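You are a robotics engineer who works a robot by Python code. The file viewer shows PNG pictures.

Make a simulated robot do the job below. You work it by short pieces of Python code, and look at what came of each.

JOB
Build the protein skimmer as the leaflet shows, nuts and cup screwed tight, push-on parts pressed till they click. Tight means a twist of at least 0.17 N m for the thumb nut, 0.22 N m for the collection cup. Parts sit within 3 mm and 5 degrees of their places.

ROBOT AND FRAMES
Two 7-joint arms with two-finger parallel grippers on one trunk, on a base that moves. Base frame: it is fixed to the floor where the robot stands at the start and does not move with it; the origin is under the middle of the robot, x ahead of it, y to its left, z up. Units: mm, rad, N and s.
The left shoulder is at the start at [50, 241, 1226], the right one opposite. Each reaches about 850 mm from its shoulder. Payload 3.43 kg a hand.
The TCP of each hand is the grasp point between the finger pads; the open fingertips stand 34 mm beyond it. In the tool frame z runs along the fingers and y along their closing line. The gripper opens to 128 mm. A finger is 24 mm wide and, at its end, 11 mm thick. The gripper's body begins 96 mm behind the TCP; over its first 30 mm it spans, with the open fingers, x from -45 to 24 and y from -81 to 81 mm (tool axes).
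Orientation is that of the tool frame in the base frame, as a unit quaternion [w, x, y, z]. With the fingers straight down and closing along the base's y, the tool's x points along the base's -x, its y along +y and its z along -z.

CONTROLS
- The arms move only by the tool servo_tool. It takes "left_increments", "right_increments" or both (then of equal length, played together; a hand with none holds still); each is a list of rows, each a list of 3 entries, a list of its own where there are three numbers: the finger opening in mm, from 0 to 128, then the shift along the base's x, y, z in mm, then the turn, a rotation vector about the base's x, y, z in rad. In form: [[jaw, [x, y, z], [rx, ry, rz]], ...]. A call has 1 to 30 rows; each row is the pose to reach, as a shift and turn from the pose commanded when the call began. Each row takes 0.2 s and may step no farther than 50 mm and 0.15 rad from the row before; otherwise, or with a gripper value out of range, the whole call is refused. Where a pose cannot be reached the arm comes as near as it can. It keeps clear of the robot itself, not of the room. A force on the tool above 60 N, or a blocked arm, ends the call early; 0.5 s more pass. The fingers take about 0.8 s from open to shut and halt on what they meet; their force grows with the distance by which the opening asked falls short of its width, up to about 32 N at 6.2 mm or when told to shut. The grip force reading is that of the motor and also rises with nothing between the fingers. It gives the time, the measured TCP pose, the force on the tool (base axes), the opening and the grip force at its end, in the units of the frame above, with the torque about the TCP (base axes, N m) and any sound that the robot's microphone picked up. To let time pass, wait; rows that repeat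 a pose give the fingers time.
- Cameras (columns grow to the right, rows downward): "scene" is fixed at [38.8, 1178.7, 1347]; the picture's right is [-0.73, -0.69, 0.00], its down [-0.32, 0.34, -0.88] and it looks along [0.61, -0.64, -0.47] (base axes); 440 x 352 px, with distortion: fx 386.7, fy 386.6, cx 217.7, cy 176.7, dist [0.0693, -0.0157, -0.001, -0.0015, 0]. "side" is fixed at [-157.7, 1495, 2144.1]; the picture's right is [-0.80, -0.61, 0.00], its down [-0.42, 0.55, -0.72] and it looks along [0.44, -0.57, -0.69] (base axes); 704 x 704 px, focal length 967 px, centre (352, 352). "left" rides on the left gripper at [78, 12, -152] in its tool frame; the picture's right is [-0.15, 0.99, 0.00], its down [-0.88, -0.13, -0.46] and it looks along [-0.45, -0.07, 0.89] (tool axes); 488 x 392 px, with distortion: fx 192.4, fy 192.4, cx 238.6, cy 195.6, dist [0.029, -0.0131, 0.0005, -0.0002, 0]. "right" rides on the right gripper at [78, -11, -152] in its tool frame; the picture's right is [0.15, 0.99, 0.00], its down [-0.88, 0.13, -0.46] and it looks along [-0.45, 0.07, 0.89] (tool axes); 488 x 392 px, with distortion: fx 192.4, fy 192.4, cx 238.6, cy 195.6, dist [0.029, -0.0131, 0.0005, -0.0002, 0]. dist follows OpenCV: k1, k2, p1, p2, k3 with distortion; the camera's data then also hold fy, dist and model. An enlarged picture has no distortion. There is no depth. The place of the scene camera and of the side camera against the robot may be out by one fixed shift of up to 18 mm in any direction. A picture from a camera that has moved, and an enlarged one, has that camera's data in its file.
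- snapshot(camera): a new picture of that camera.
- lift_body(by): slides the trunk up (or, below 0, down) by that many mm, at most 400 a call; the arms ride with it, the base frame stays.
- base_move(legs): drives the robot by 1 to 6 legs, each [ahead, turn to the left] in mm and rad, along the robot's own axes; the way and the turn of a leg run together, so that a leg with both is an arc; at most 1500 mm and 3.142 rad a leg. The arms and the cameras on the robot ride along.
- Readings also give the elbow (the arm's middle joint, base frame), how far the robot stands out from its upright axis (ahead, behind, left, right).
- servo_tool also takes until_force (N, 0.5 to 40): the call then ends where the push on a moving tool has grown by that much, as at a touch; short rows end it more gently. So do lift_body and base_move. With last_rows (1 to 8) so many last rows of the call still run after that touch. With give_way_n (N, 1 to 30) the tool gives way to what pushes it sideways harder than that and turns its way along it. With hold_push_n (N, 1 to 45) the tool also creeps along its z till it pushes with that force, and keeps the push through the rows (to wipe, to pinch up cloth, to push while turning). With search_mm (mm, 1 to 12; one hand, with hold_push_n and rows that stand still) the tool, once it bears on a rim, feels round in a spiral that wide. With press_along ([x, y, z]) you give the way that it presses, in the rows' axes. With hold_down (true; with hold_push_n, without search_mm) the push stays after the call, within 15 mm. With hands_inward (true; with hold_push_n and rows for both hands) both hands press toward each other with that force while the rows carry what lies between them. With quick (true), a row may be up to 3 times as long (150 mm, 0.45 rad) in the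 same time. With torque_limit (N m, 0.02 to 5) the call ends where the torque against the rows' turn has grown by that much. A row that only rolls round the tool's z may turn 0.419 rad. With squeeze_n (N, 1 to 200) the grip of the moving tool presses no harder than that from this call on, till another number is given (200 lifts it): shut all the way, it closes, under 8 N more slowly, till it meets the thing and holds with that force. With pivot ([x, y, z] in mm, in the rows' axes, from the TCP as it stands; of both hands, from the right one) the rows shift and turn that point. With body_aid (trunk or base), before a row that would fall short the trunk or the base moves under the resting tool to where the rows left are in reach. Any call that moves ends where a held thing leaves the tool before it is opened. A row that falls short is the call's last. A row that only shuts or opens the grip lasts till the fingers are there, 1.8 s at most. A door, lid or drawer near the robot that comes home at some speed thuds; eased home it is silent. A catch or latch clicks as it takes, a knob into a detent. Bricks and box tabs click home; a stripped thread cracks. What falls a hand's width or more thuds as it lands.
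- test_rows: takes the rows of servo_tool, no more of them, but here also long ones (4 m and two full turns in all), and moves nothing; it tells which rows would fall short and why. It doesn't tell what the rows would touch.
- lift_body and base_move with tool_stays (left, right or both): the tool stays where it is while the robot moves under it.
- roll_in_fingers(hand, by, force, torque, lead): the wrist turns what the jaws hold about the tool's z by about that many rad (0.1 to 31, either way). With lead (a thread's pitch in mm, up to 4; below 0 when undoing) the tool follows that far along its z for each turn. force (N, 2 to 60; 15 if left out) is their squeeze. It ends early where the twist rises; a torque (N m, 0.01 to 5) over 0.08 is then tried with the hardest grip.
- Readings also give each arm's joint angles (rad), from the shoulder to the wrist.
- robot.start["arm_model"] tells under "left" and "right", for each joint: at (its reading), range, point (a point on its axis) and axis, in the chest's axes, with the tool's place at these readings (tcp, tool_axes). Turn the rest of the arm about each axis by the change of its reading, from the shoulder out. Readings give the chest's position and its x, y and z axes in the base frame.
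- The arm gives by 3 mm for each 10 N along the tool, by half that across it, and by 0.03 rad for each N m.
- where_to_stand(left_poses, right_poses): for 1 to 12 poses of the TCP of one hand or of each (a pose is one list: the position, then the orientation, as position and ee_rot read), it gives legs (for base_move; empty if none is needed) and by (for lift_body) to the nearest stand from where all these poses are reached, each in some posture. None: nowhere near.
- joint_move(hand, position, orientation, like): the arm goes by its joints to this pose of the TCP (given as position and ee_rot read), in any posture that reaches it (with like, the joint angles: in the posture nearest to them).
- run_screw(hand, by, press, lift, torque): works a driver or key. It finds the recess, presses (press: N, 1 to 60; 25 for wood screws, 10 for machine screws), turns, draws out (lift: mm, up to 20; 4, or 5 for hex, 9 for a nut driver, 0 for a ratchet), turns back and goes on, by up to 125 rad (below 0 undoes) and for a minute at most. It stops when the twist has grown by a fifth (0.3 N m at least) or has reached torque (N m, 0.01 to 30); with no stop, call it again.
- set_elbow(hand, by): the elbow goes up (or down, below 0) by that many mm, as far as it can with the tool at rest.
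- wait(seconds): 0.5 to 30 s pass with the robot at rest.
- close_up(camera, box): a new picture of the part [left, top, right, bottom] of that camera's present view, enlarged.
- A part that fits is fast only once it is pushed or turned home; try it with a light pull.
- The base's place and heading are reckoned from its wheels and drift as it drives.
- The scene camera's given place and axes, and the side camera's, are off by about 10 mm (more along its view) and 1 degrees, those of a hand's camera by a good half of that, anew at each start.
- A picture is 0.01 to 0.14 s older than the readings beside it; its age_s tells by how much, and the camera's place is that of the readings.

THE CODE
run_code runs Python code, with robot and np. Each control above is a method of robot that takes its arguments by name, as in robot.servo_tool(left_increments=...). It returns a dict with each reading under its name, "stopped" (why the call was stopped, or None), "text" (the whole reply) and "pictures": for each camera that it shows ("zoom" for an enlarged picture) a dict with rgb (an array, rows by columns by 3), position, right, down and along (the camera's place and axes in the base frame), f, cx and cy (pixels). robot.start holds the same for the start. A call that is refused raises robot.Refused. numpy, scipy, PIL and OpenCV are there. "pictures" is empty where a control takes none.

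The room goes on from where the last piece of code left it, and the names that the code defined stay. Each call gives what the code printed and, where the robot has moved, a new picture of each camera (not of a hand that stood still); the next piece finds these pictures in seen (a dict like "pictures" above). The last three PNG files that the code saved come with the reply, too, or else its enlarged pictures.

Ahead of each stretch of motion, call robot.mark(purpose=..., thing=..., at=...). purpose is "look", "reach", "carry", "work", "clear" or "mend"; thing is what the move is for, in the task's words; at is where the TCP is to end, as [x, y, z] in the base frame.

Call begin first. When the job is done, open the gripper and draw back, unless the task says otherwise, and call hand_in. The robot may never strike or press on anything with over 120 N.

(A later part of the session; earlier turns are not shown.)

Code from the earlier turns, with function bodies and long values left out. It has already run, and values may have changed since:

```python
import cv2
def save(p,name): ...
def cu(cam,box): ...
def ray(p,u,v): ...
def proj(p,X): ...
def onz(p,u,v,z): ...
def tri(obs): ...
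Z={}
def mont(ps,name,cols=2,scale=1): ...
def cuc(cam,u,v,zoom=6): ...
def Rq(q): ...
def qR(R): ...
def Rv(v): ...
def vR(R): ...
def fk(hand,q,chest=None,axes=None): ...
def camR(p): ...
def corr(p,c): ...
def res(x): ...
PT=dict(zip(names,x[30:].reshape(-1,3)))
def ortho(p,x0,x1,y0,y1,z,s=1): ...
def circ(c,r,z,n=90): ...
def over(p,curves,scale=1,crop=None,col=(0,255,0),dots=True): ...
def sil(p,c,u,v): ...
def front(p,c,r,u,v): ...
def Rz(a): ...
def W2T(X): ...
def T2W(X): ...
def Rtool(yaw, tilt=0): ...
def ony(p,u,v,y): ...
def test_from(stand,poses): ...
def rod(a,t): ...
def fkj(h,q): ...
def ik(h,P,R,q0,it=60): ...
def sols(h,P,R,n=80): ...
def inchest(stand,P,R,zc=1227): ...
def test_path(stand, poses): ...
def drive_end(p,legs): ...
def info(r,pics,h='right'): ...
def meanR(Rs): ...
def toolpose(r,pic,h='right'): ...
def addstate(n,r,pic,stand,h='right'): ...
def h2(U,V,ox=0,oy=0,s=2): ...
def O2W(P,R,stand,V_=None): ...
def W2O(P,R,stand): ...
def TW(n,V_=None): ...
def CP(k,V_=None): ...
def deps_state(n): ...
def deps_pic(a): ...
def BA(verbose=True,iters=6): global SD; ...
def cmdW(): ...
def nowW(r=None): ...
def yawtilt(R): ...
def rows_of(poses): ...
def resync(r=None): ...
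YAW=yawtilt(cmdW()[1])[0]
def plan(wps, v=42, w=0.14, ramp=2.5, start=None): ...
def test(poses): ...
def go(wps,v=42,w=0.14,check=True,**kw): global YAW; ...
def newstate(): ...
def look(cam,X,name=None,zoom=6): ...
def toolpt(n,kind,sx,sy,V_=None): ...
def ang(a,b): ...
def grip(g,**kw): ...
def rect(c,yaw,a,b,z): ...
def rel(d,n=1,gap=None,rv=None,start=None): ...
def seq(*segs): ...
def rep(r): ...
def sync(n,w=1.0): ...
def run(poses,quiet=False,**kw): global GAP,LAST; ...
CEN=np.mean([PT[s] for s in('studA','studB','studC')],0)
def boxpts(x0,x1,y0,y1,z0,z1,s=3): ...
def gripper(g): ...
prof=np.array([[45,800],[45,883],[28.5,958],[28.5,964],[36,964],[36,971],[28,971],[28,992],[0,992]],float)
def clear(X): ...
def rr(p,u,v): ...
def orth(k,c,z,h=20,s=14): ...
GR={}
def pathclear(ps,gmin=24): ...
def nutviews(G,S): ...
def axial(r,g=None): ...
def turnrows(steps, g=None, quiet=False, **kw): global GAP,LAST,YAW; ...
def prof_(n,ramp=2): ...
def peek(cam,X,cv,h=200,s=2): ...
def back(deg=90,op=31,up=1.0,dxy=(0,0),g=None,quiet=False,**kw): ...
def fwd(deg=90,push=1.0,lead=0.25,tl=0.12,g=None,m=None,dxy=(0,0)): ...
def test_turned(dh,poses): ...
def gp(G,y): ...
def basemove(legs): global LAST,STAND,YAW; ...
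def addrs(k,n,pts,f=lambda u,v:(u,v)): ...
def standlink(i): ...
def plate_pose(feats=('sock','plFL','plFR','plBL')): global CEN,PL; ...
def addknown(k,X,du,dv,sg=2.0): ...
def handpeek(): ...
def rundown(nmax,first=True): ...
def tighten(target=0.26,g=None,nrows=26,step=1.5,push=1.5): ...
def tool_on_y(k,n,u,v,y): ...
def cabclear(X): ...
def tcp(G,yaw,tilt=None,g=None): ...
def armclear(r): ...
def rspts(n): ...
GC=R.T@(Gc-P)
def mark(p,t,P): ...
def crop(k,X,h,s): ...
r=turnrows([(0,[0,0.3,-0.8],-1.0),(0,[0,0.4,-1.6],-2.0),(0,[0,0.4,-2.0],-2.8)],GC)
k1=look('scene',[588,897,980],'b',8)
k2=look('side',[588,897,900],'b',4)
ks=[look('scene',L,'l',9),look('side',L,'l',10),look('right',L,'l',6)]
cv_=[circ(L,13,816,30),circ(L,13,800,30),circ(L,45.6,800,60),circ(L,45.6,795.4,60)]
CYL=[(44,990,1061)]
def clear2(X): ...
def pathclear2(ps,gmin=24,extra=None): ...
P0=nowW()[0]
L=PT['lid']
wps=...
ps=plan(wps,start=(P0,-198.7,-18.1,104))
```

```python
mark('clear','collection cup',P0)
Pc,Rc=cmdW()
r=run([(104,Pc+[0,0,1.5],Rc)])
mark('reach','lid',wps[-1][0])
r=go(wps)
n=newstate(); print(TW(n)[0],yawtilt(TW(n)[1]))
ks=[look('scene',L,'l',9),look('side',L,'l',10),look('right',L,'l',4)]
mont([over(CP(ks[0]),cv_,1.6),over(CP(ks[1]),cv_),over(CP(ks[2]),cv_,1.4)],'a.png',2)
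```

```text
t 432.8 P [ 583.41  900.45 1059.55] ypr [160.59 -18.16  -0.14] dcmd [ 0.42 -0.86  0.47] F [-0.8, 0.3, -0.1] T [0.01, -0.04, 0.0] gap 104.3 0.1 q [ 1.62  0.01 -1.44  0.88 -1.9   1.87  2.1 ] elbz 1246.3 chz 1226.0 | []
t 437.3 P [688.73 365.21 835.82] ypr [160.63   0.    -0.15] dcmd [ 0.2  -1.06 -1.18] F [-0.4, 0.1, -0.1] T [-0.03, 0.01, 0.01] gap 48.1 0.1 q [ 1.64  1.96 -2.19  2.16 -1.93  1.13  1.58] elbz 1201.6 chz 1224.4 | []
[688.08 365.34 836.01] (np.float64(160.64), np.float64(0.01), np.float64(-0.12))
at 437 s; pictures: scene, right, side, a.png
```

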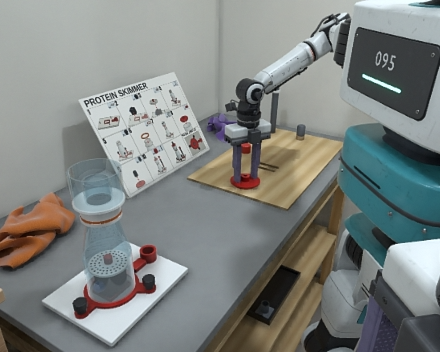

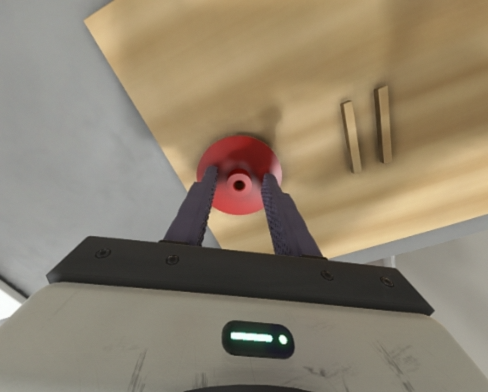

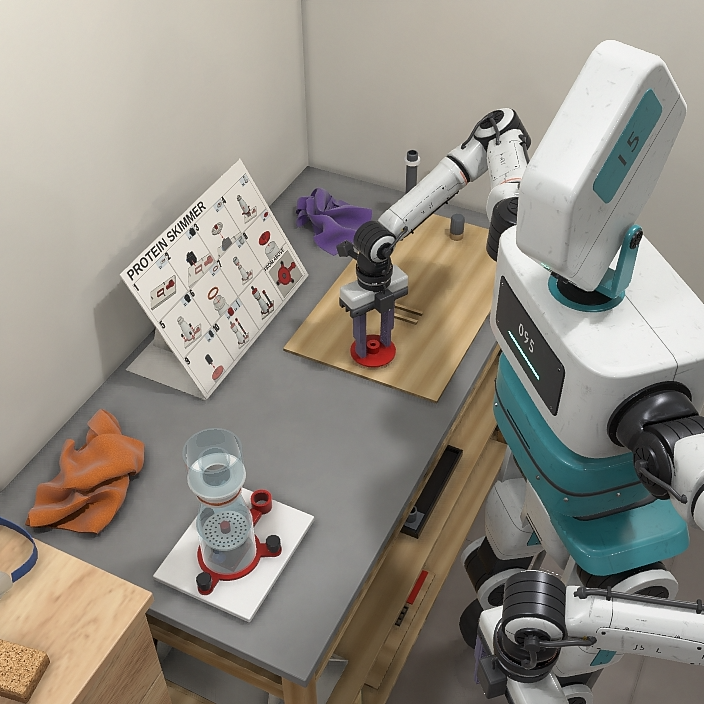

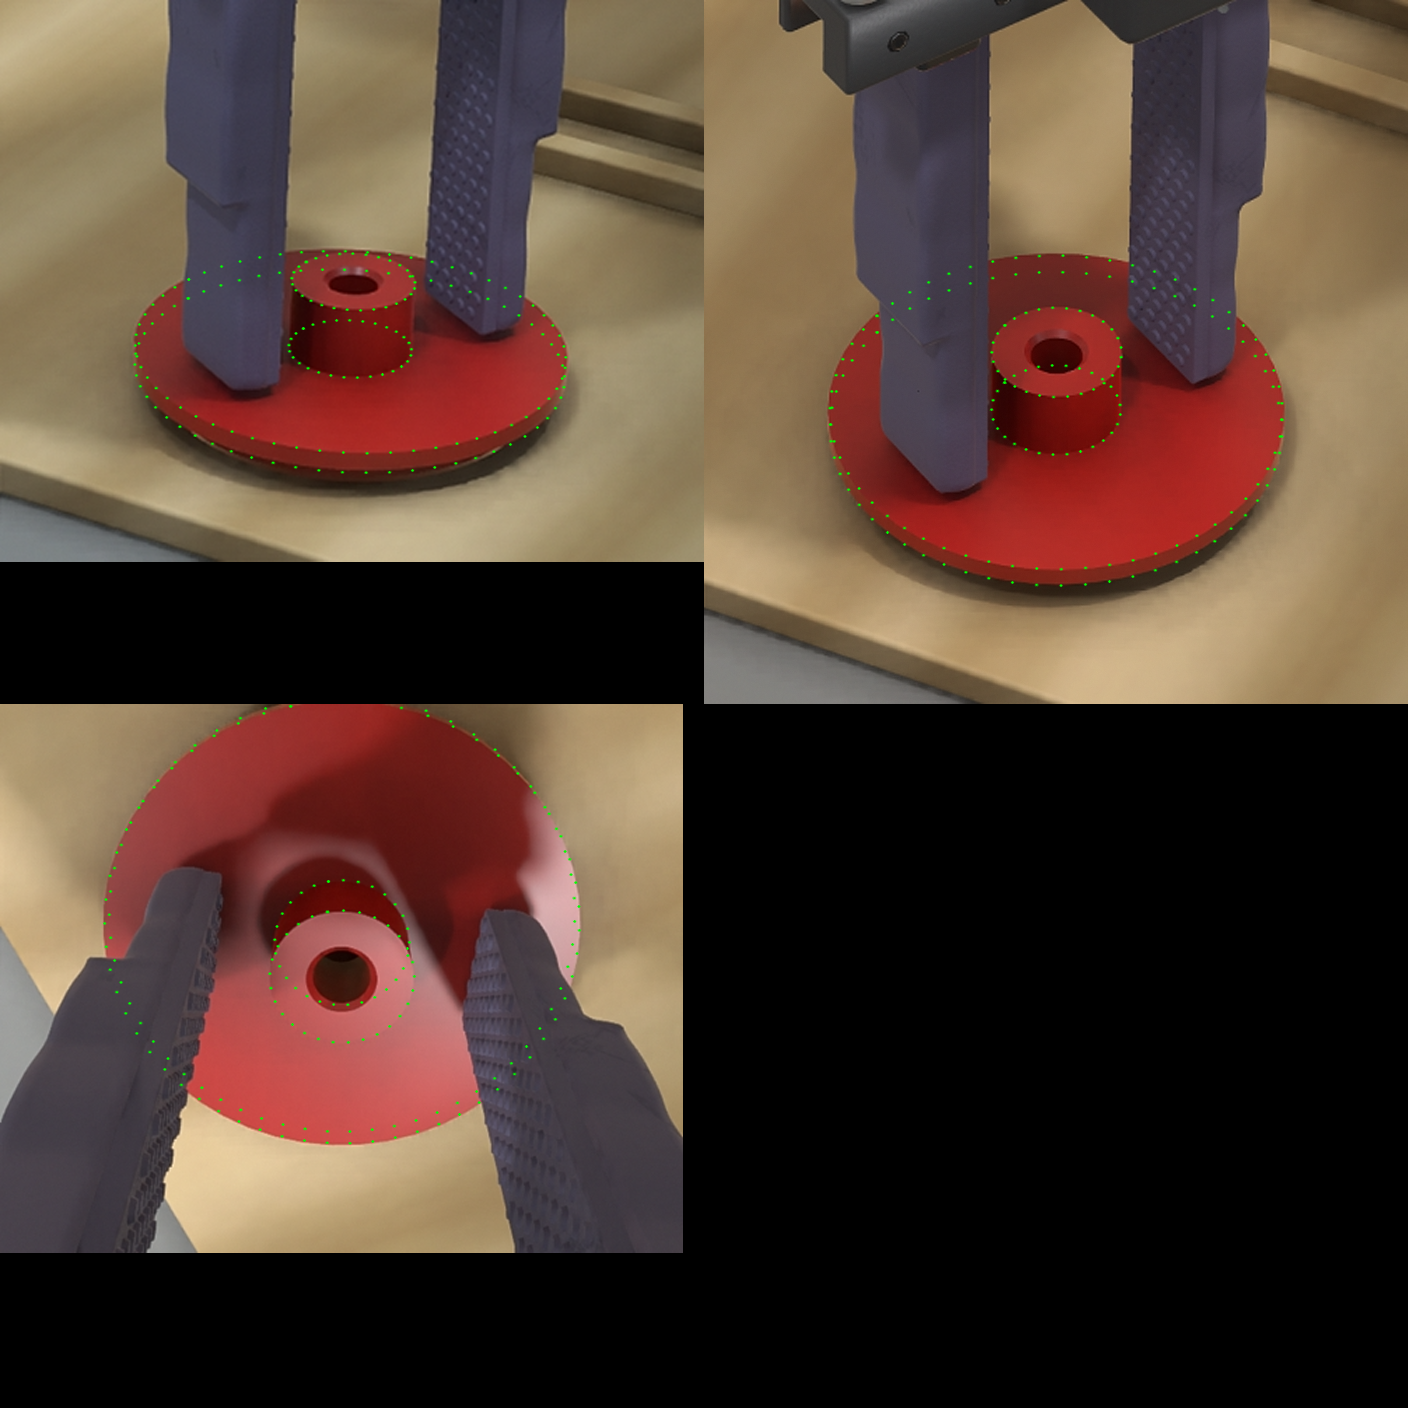

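```python
r=grip(0)
n=newstate(); print(TW(n)[0],yawtilt(TW(n)[1]))
C=np.array([CEN[0],CEN[1],1061.])
ks=[look('scene',C,'c',7),look('side',C,'c',9),look('right',L,'l',4),look('side',L,'l',10)]
cc=[circ(C,44,1061,60),circ(C,41,1061,60)]
mont([over(CP(ks[0]),cc,1.6),over(CP(ks[1]),cc),over(CP(ks[2]),cv_,1.4),over(CP(ks[3]),cv_)],'a.png',2)
```

```text
t 438.0 P [688.96 365.23 835.97] ypr [160.65  -0.04  -0.23] dcmd [ 0.43 -1.04 -1.03] F [0.5, 0.5, -0.4] T [-0.02, -0.01, 0.01] gap 24.6 32.1 q [ 1.64  1.96 -2.19  2.16 -1.93  1.13  1.58] elbz 1201.6 chz 1224.5 | []
[688.24 365.33 836.12] (np.float64(160.66), np.float64(-0.02), np.float64(-0.2))
at 438 s; pictures: scene, right, side, a.png
```

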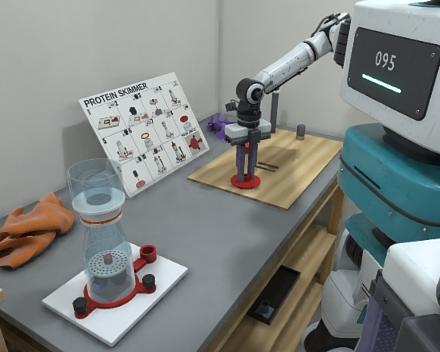

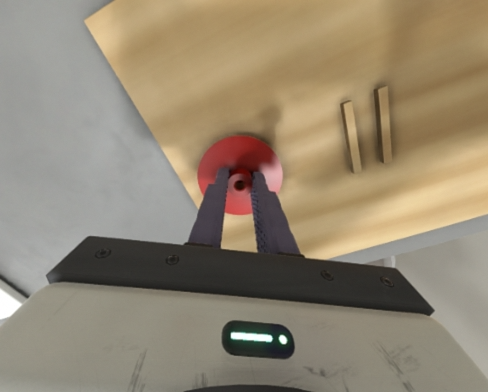

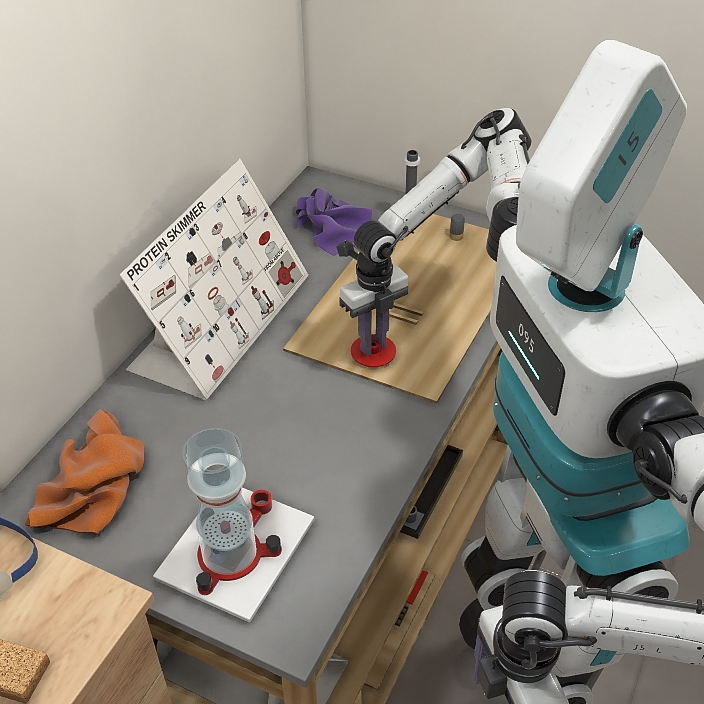

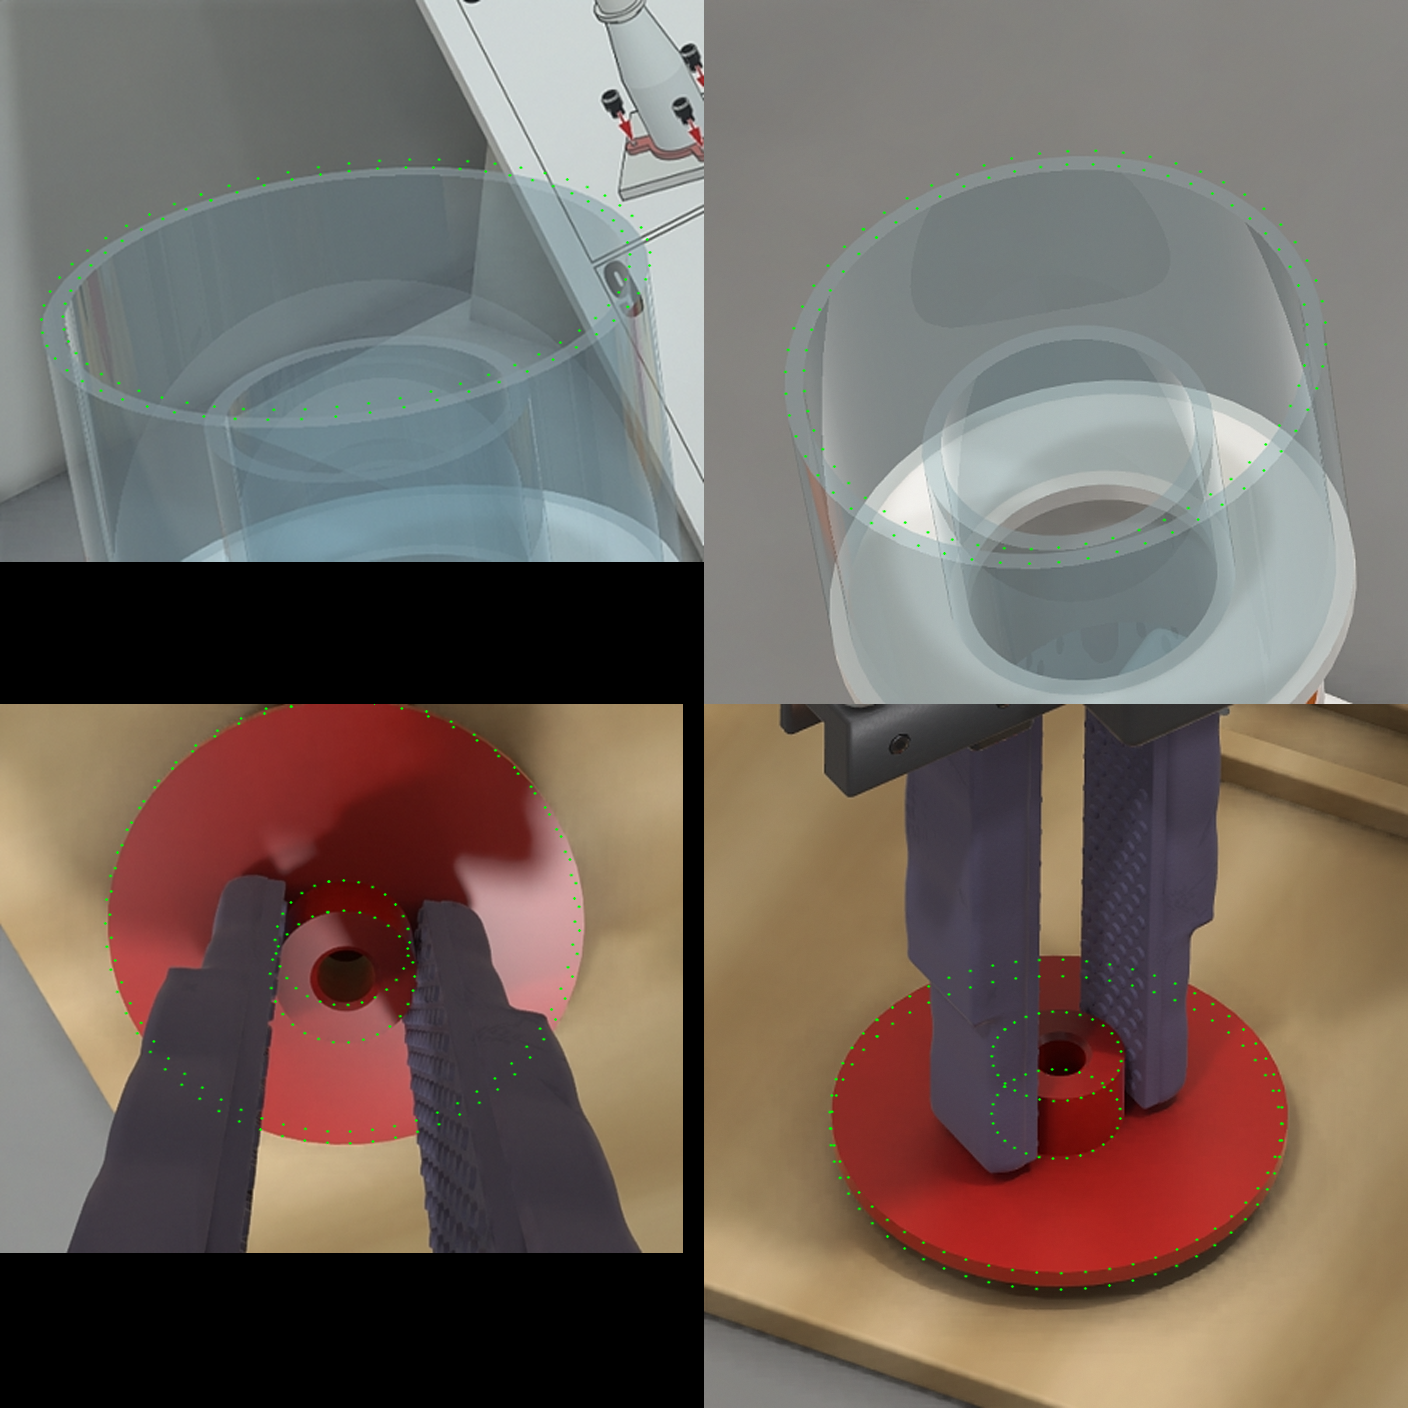

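```python
RIM=np.array([CEN[0],CEN[1],1059.8]); CYL[:]=[(44,990,1060)]
P,R=TW(n); GL=R.T@(np.array([L[0]-0.1,L[1]-0.6,800])-P); print(GL)   # disc top centre in the tool
lidpts=np.vstack([circ(GL,45.6,GL[2]+4.3,40),circ(GL,41,GL[2]+10.6,40)])
H=tcp(RIM+[0,0,10.6+7],-200,0,GL); P0=cmdW()[0]
wps=[(P0+[0,4,45],-200,0,0),([650,600,1075],-200,0,0),(H+[8,-70,22],-200,0,0),(H,-200,0,0)]
ps=plan(wps); print(len(ps),pathclear2(ps,extra=lidpts)); 
mark('carry','lid',H)
r=go(wps)
n=newstate(); P,R=TW(n); D=P+R@GL; print(P,yawtilt(R),D-RIM)
def lidcv(D): return [circ(D,45.6,D[2],60),circ(D,45.6,D[2]-4.3,60),circ(D,13,D[2]+16,30)]
ks=[look('scene',RIM+[0,0,8],'c',7),look('side',RIM+[0,0,8],'c',9),look('right',D,'l',3.5)]
cc=lidcv(D)+[circ(RIM,44,RIM[2],60)]
mont([over(CP(ks[0]),cc,1.6),over(CP(ks[1]),cc),over(CP(ks[2]),cc,1.4)],'a.png',2)
```

```text
[ 0.04 -0.25 36.12]
18 [999, 999, 999, 999, 999, 999, 999, 999, 230.2, 193.8, 155.3, 116.8, 79.7, 47.3, 28.3, 25.6, 14.2, 6.8]
t 442.1 P [ 589.56  895.33 1112.29] ypr [160.59  -0.02  -0.16] dcmd [ 1.51 -1.59 -1.23] F [0.4, 0.7, -1.3] T [0.03, -0.03, -0.03] gap 24.6 32.2 q [ 1.82  0.15 -1.64  0.86 -1.36  1.71  2.01] elbz 1304.9 chz 1226.0 | []
[ 589.21  895.8  1112.82] (np.float64(160.6), np.float64(-0.01), np.float64(-0.14)) [ 1.19 -1.03 16.89]
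at 442 s; pictures: scene, right, side, a.png
```

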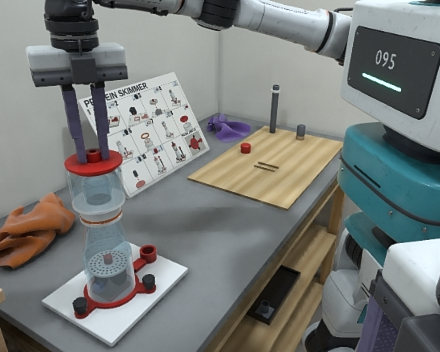

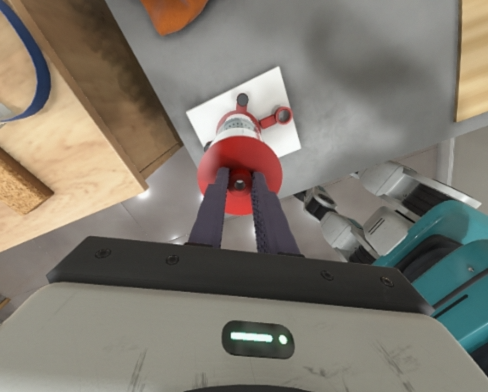

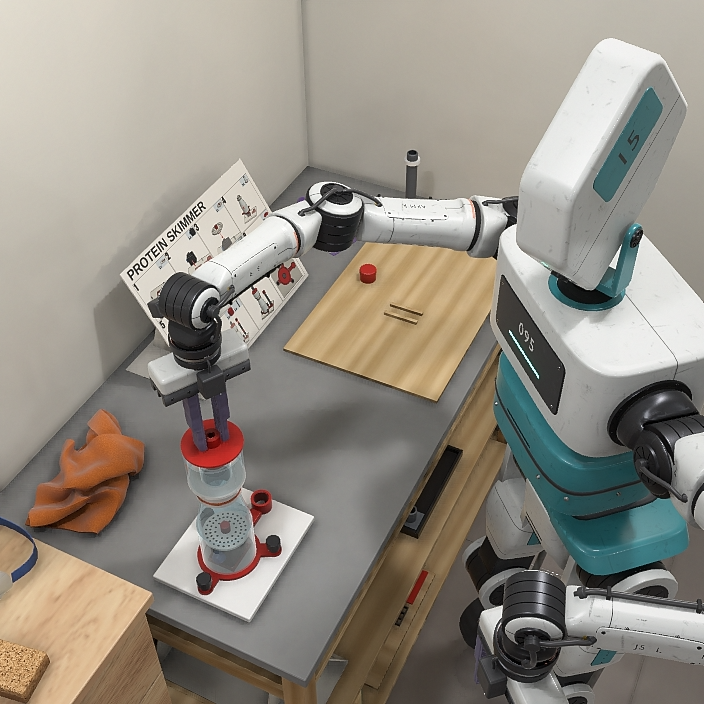

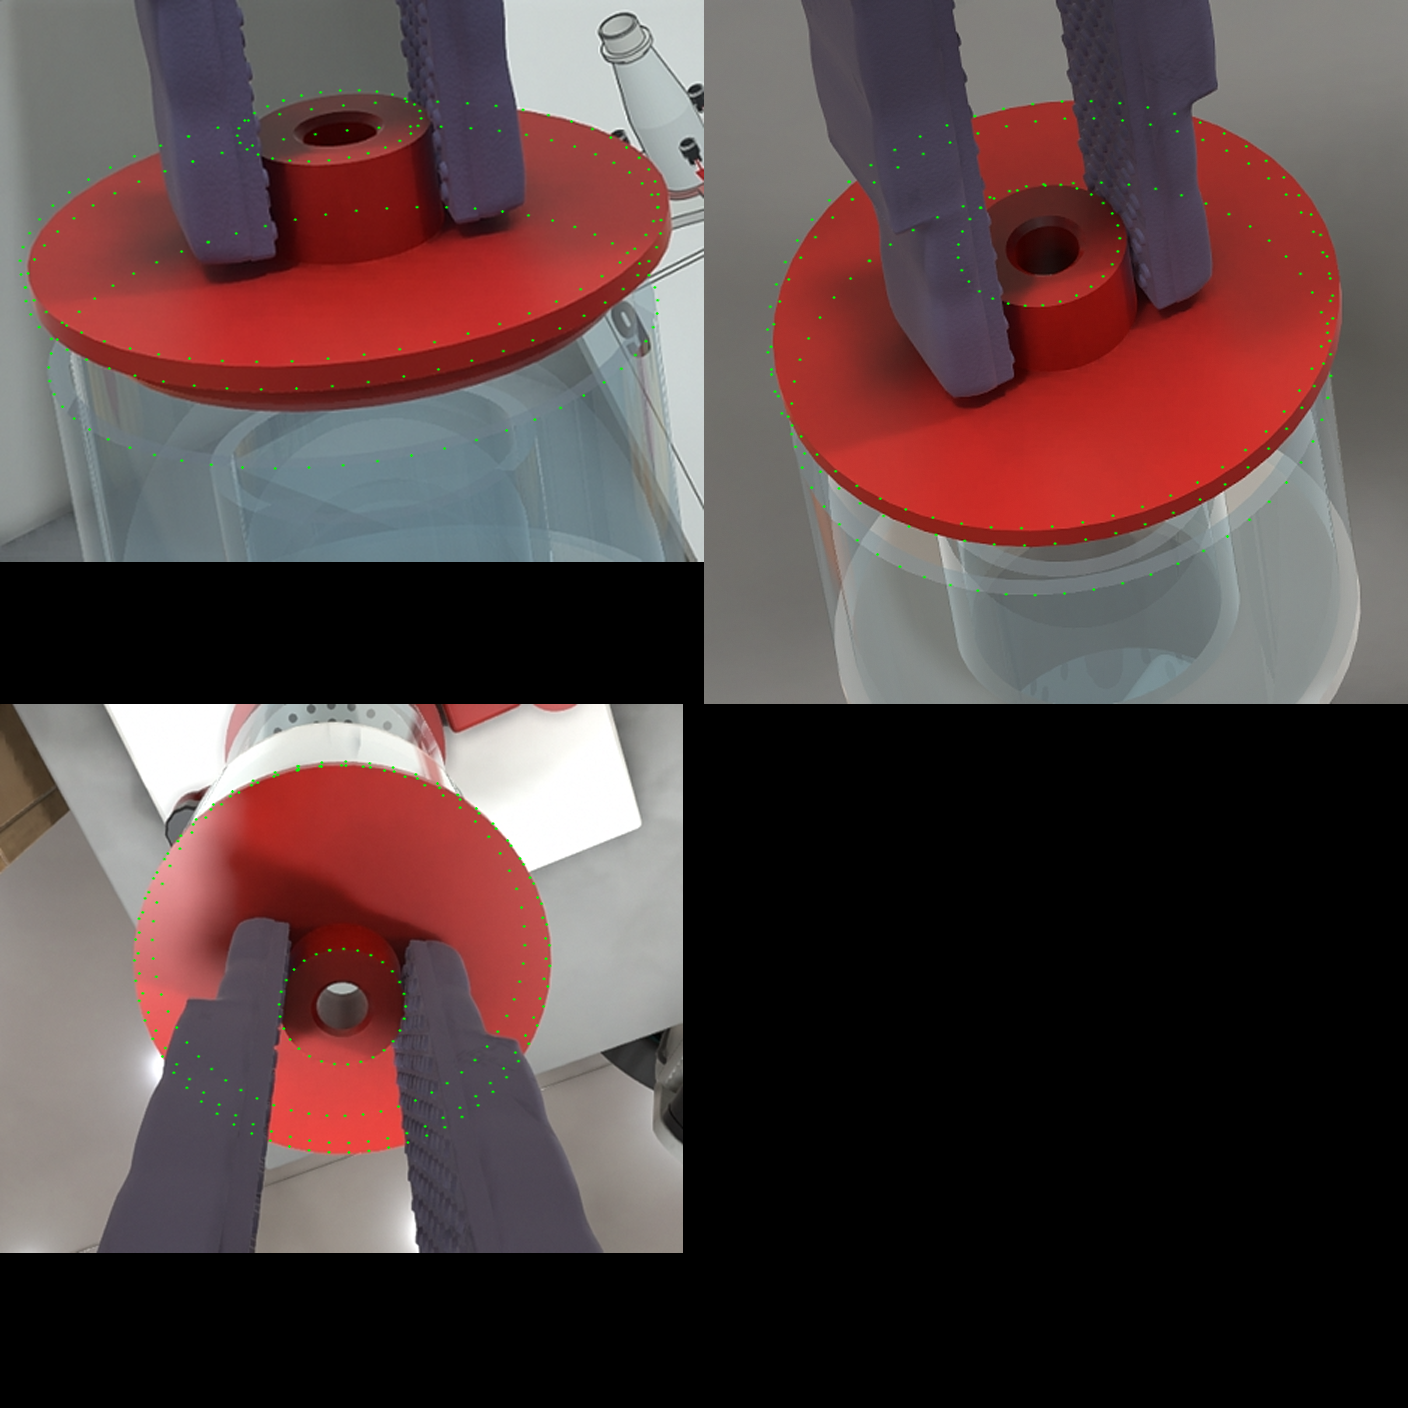

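```python
mark('carry','lid',H-[0,0,13])
r=run(seq(([-0.8,1.2,-3],1),([0,0,-13],6)),until_force=5)
n=newstate(); P,R=TW(n); D=P+R@GL; print(P,yawtilt(R),D-RIM)
ks=[look('scene',RIM+[0,0,4],'c',7),look('side',RIM+[0,0,4],'c',9)]
cc=lidcv(RIM+[0,0,4.3])
mont([over(CP(ks[0]),cc,1.6),over(CP(ks[1]),cc)],'a.png',2)
```

```text
t 444.3 P [ 587.85  897.85 1100.49] ypr [160.59  -0.08  -0.32] dcmd [ 0.6  -0.27  0.02] F [0.2, 0.1, -0.2] T [0.01, -0.01, 0.01] gap 24.6 32.1 q [ 1.8   0.16 -1.64  0.87 -1.37  1.69  2.02] elbz 1294.8 chz 1226.0 | ["stopped in row 7 (right hand): the force on the tool changed by as much as was asked; the commanded pose now lies on the row's line, as far along as the tool got"]
[ 587.9   897.7  1100.66] (np.float64(160.62), np.float64(-0.05), np.float64(-0.26)) [-0.07  0.93  4.74]
at 444 s; pictures: scene, right, side, a.png
```

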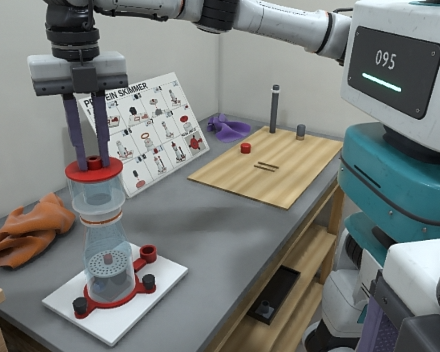

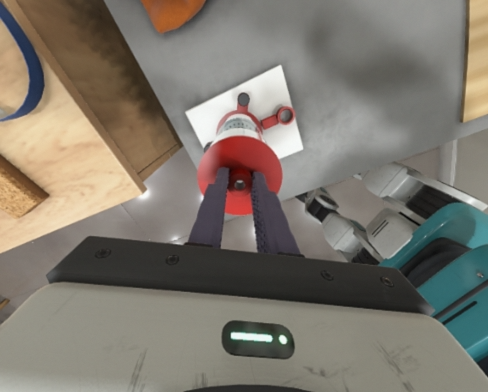

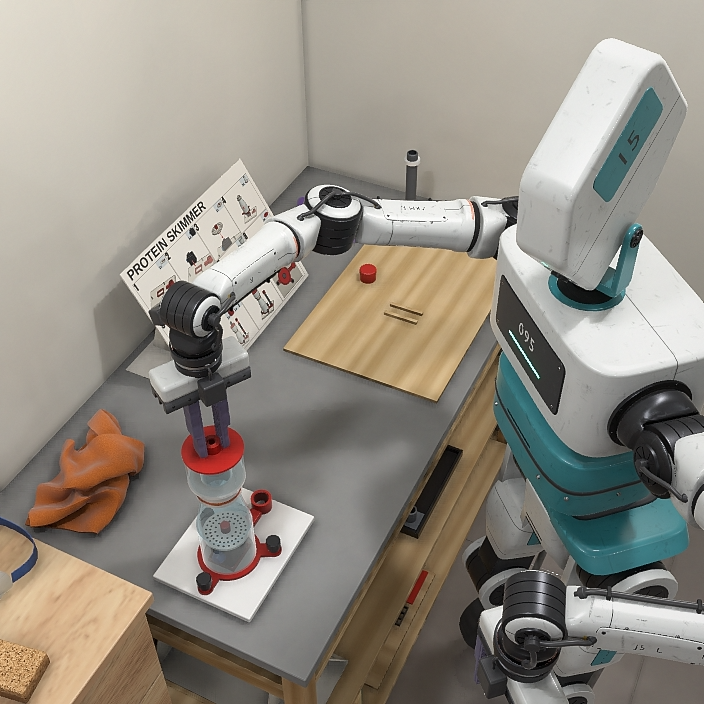

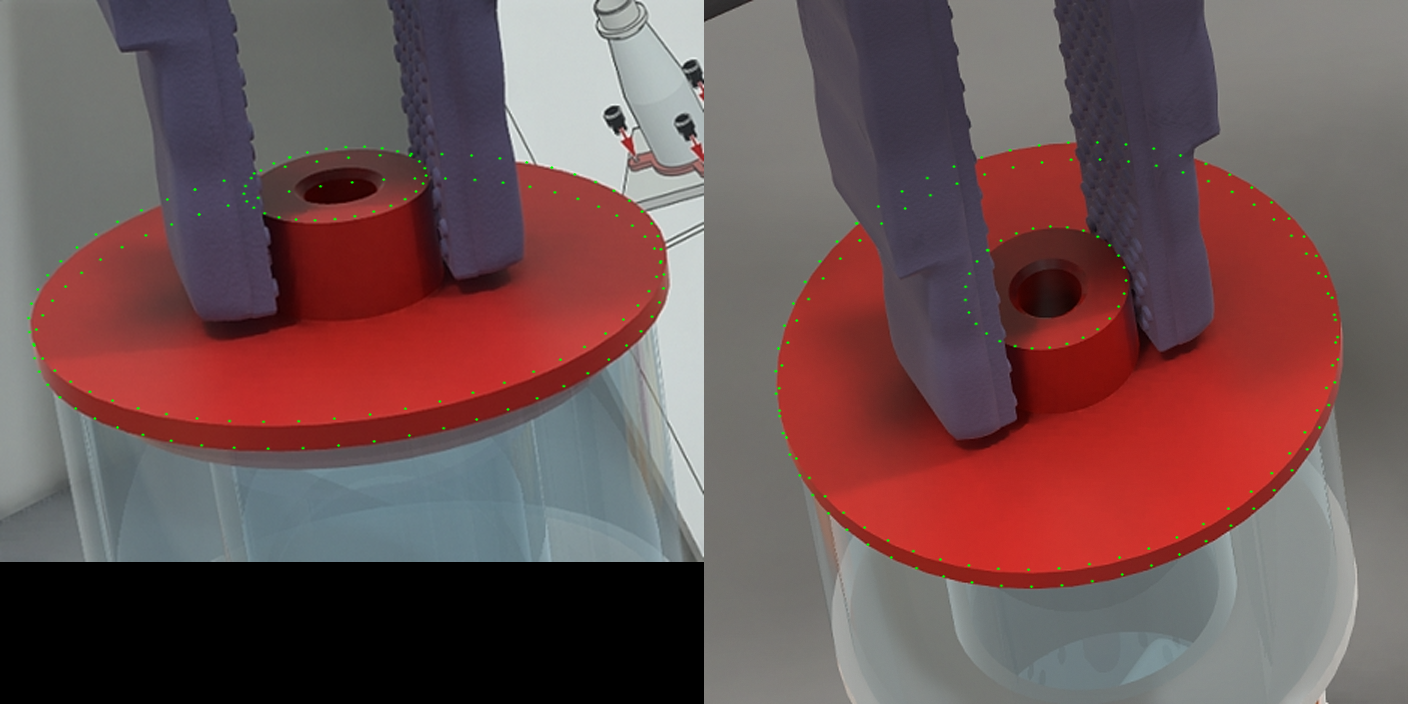

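```python
mark('work','lid',H-[0,0,14])
r=run(seq(([0,0,-10],5)))
print(r['text'].split('\n')[:3])
n=newstate(); P,R=TW(n); D=P+R@GL; print(P,yawtilt(R),D-RIM)
ks=[look('scene',RIM+[0,0,4],'c',7),look('side',RIM+[0,0,4],'c',9)]
p=robot.close_up(camera='side',box=[165,225,325,400])['pictures']['zoom']
p2=robot.close_up(camera='side',box=[115,155,295,335])['pictures']['zoom']
mont([over(CP(ks[0]),cc,1.6),over(CP(ks[1]),cc),p,p2],'a.png',2)
```

```text
t 445.6 P [ 588.17  898.02 1099.99] ypr [160.65  -0.08  -0.65] dcmd [ 0.92 -0.1   9.52] F [2.7, 2.7, 17.2] T [-0.1, -0.05, 0.06] gap 24.6 31.5 q [ 1.8   0.16 -1.64  0.88 -1.38  1.68  2.02] elbz 1297.0 chz 1225.4 | []
['t: 445.6', 'left_position: [37.4, 989.7, 1062.2]', 'left_ee_rot: [0.002, -0.457, 0.89, 0.001]']
[ 588.08  898.2  1100.4 ] (np.float64(160.65), np.float64(-0.06), np.float64(-0.6)) [0.19 1.63 4.48]
at 446 s; pictures: scene, side, a.png
```

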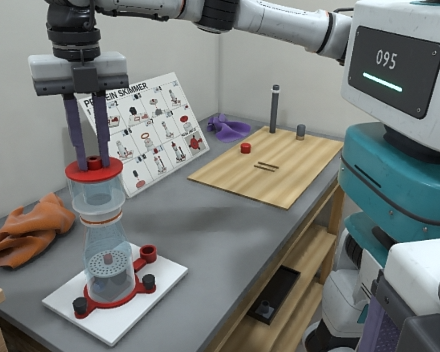

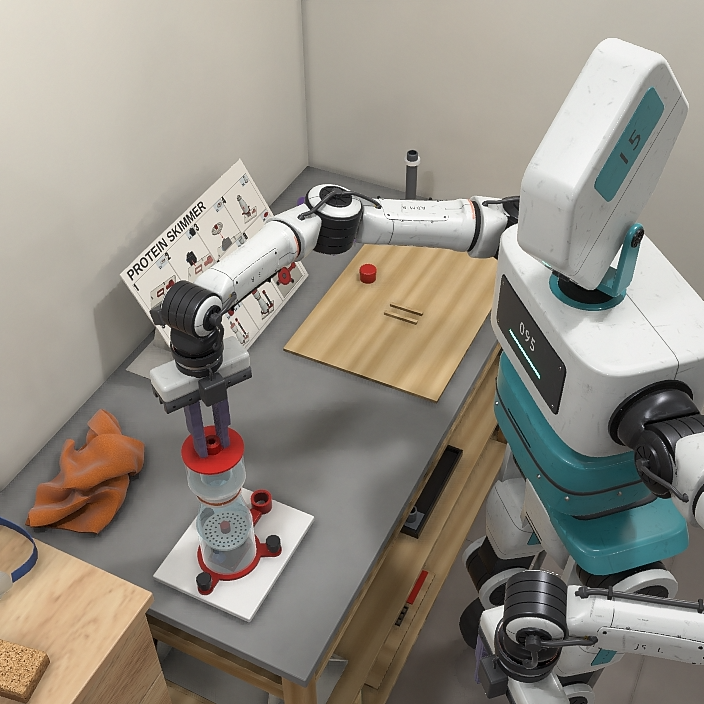

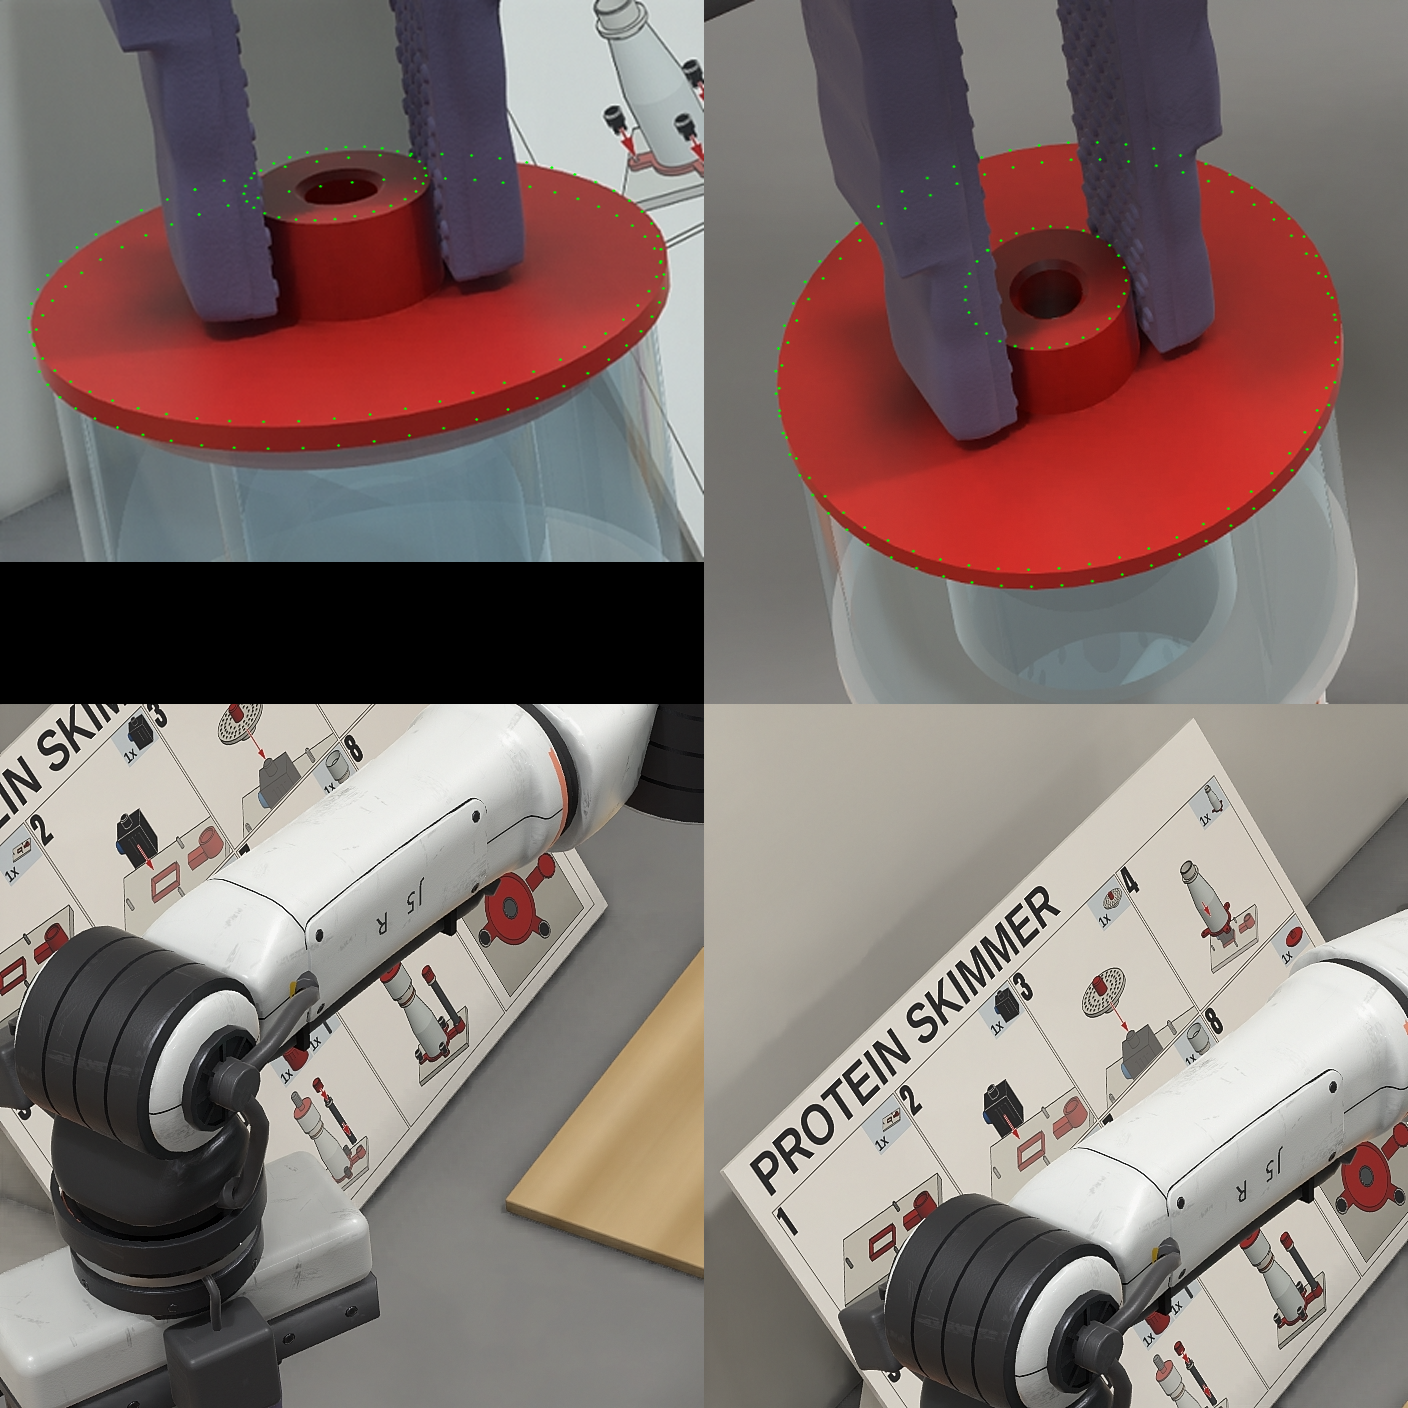

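```python
r=run(seq(([0.9,0.9,-6],3)))
r=run(seq(([-0.7,-0.9,14],3),([0,0,3],2)))
n=newstate(); P,R=TW(n); D=P+R@GL; print(P,yawtilt(R),D-RIM)
ks=[look('scene',RIM+[0,0,4],'c',7),look('side',RIM+[0,0,4],'c',9)]
mont([over(CP(ks[0]),cc,1.6),over(CP(ks[1]),cc)],'a.png',2)
```

```text
t 446.5 P [ 588.8   897.51 1097.61] ypr [160.9   -0.03  -0.35] dcmd [ 0.65 -1.51 13.14] F [1.2, -0.1, 24.3] T [-0.42, 0.11, 0.13] gap 24.7 31.8 q [ 1.8   0.15 -1.64  0.87 -1.38  1.68  2.01] elbz 1293.6 chz 1226.3 | []
t 447.7 P [ 586.88  898.76 1100.95] ypr [160.63  -0.1   -0.24] dcmd [-0.57  0.64 -0.52] F [1.4, 0.4, -0.1] T [0.07, -0.1, 0.01] gap 24.6 32.1 q [ 1.8   0.15 -1.64  0.87 -1.38  1.69  2.02] elbz 1295.9 chz 1226.7 | []
[ 586.51  898.49 1100.97] (np.float64(160.63), np.float64(-0.09), np.float64(-0.23)) [-1.44  1.69  5.05]
at 448 s; pictures: scene, side, a.png
```

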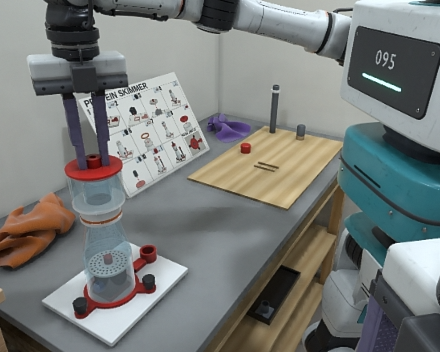

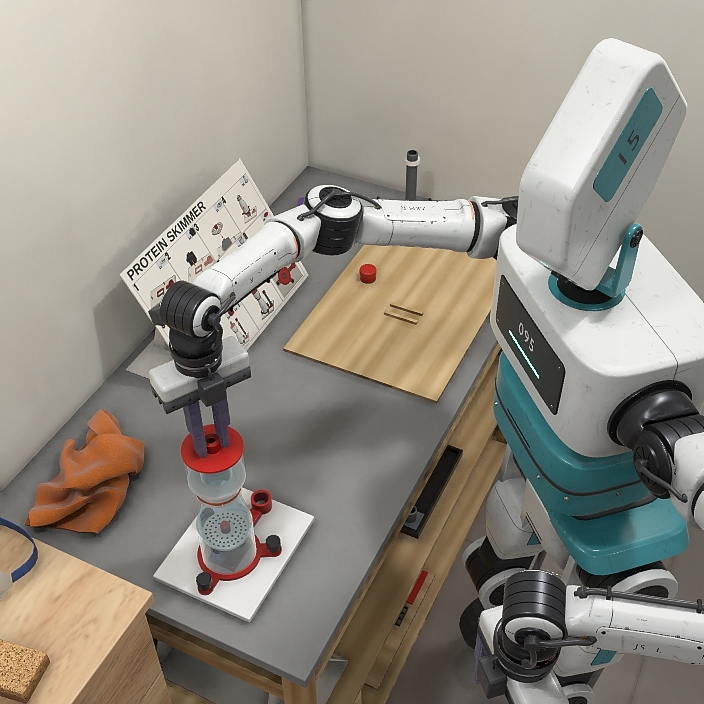

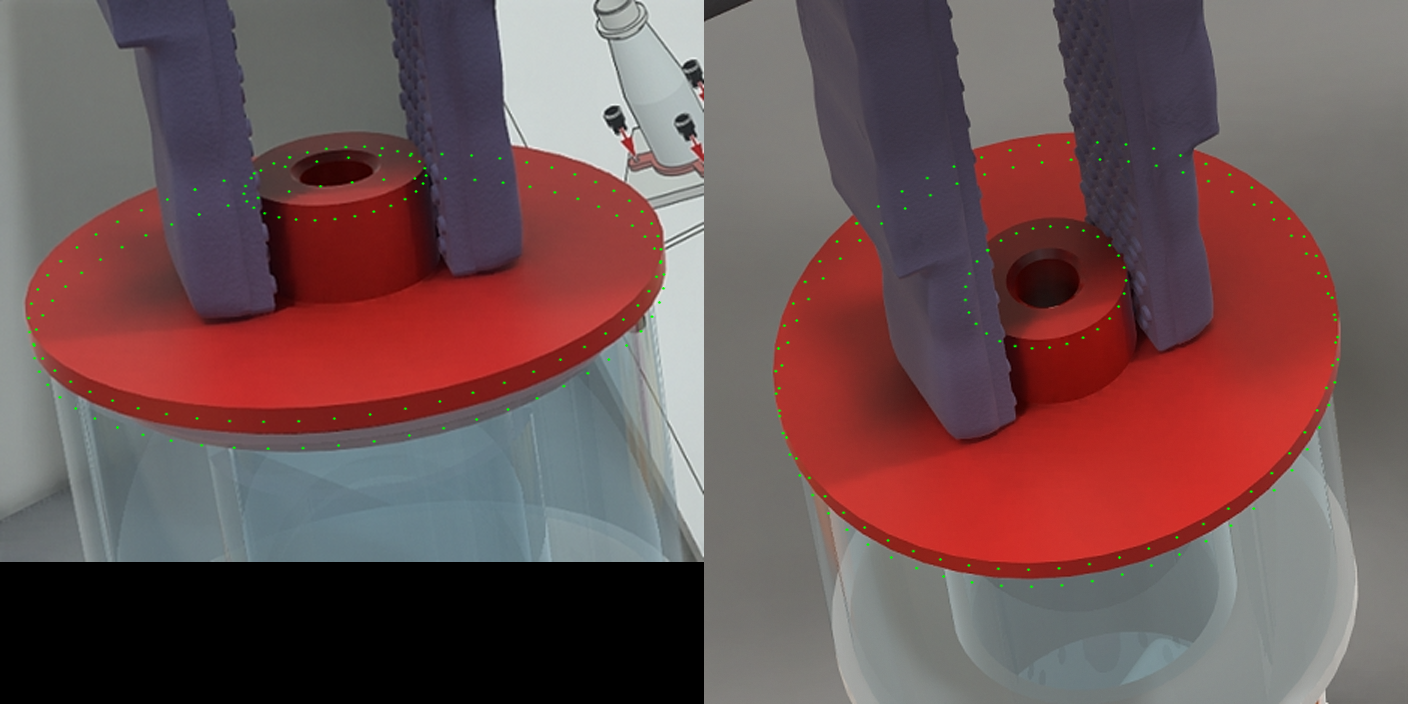

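```python
r=run(seq(([0.2,-0.3,9],2)))
r=run(seq(([0,0,-15],6)),until_force=5)
n=newstate(); P,R=TW(n); GL2=GL-[0,0,2.2]; D=P+R@GL2; print(P,yawtilt(R),D-RIM)
ks=[look('scene',RIM+[0,0,4],'c',7),look('side',RIM+[0,0,4],'c',9)]
mont([over(CP(ks[0]),cc,1.6),over(CP(ks[1]),cc)],'a.png',2)
```

```text
t 448.5 P [ 587.45  897.88 1111.08] ypr [160.67   0.02  -0.15] dcmd [-0.2   0.06  0.61] F [-0.7, -0.4, 0.2] T [-0.03, 0.02, 0.02] gap 24.6 31.7 q [ 1.82  0.15 -1.64  0.85 -1.37  1.71  2.01] elbz 1301.5 chz 1226.7 | []
t 450.6 P [ 588.42  897.39 1098.38] ypr [160.63   0.06  -0.17] dcmd [ 0.77 -0.43  0.03] F [-0.3, 1.5, 1.6] T [0.0, 0.03, -0.02] gap 24.6 32.0 q [ 1.8   0.16 -1.64  0.88 -1.38  1.68  2.02] elbz 1294.8 chz 1226.7 | ["stopped in row 6 (right hand): the force on the tool changed by as much as was asked; the commanded pose now lies on the row's line, as far along as the tool got"]
[ 588.14  897.58 1098.36] (np.float64(160.62), np.float64(0.04), np.float64(-0.18)) [0.1  0.77 4.64]
at 451 s; pictures: scene, right, side, a.png
```

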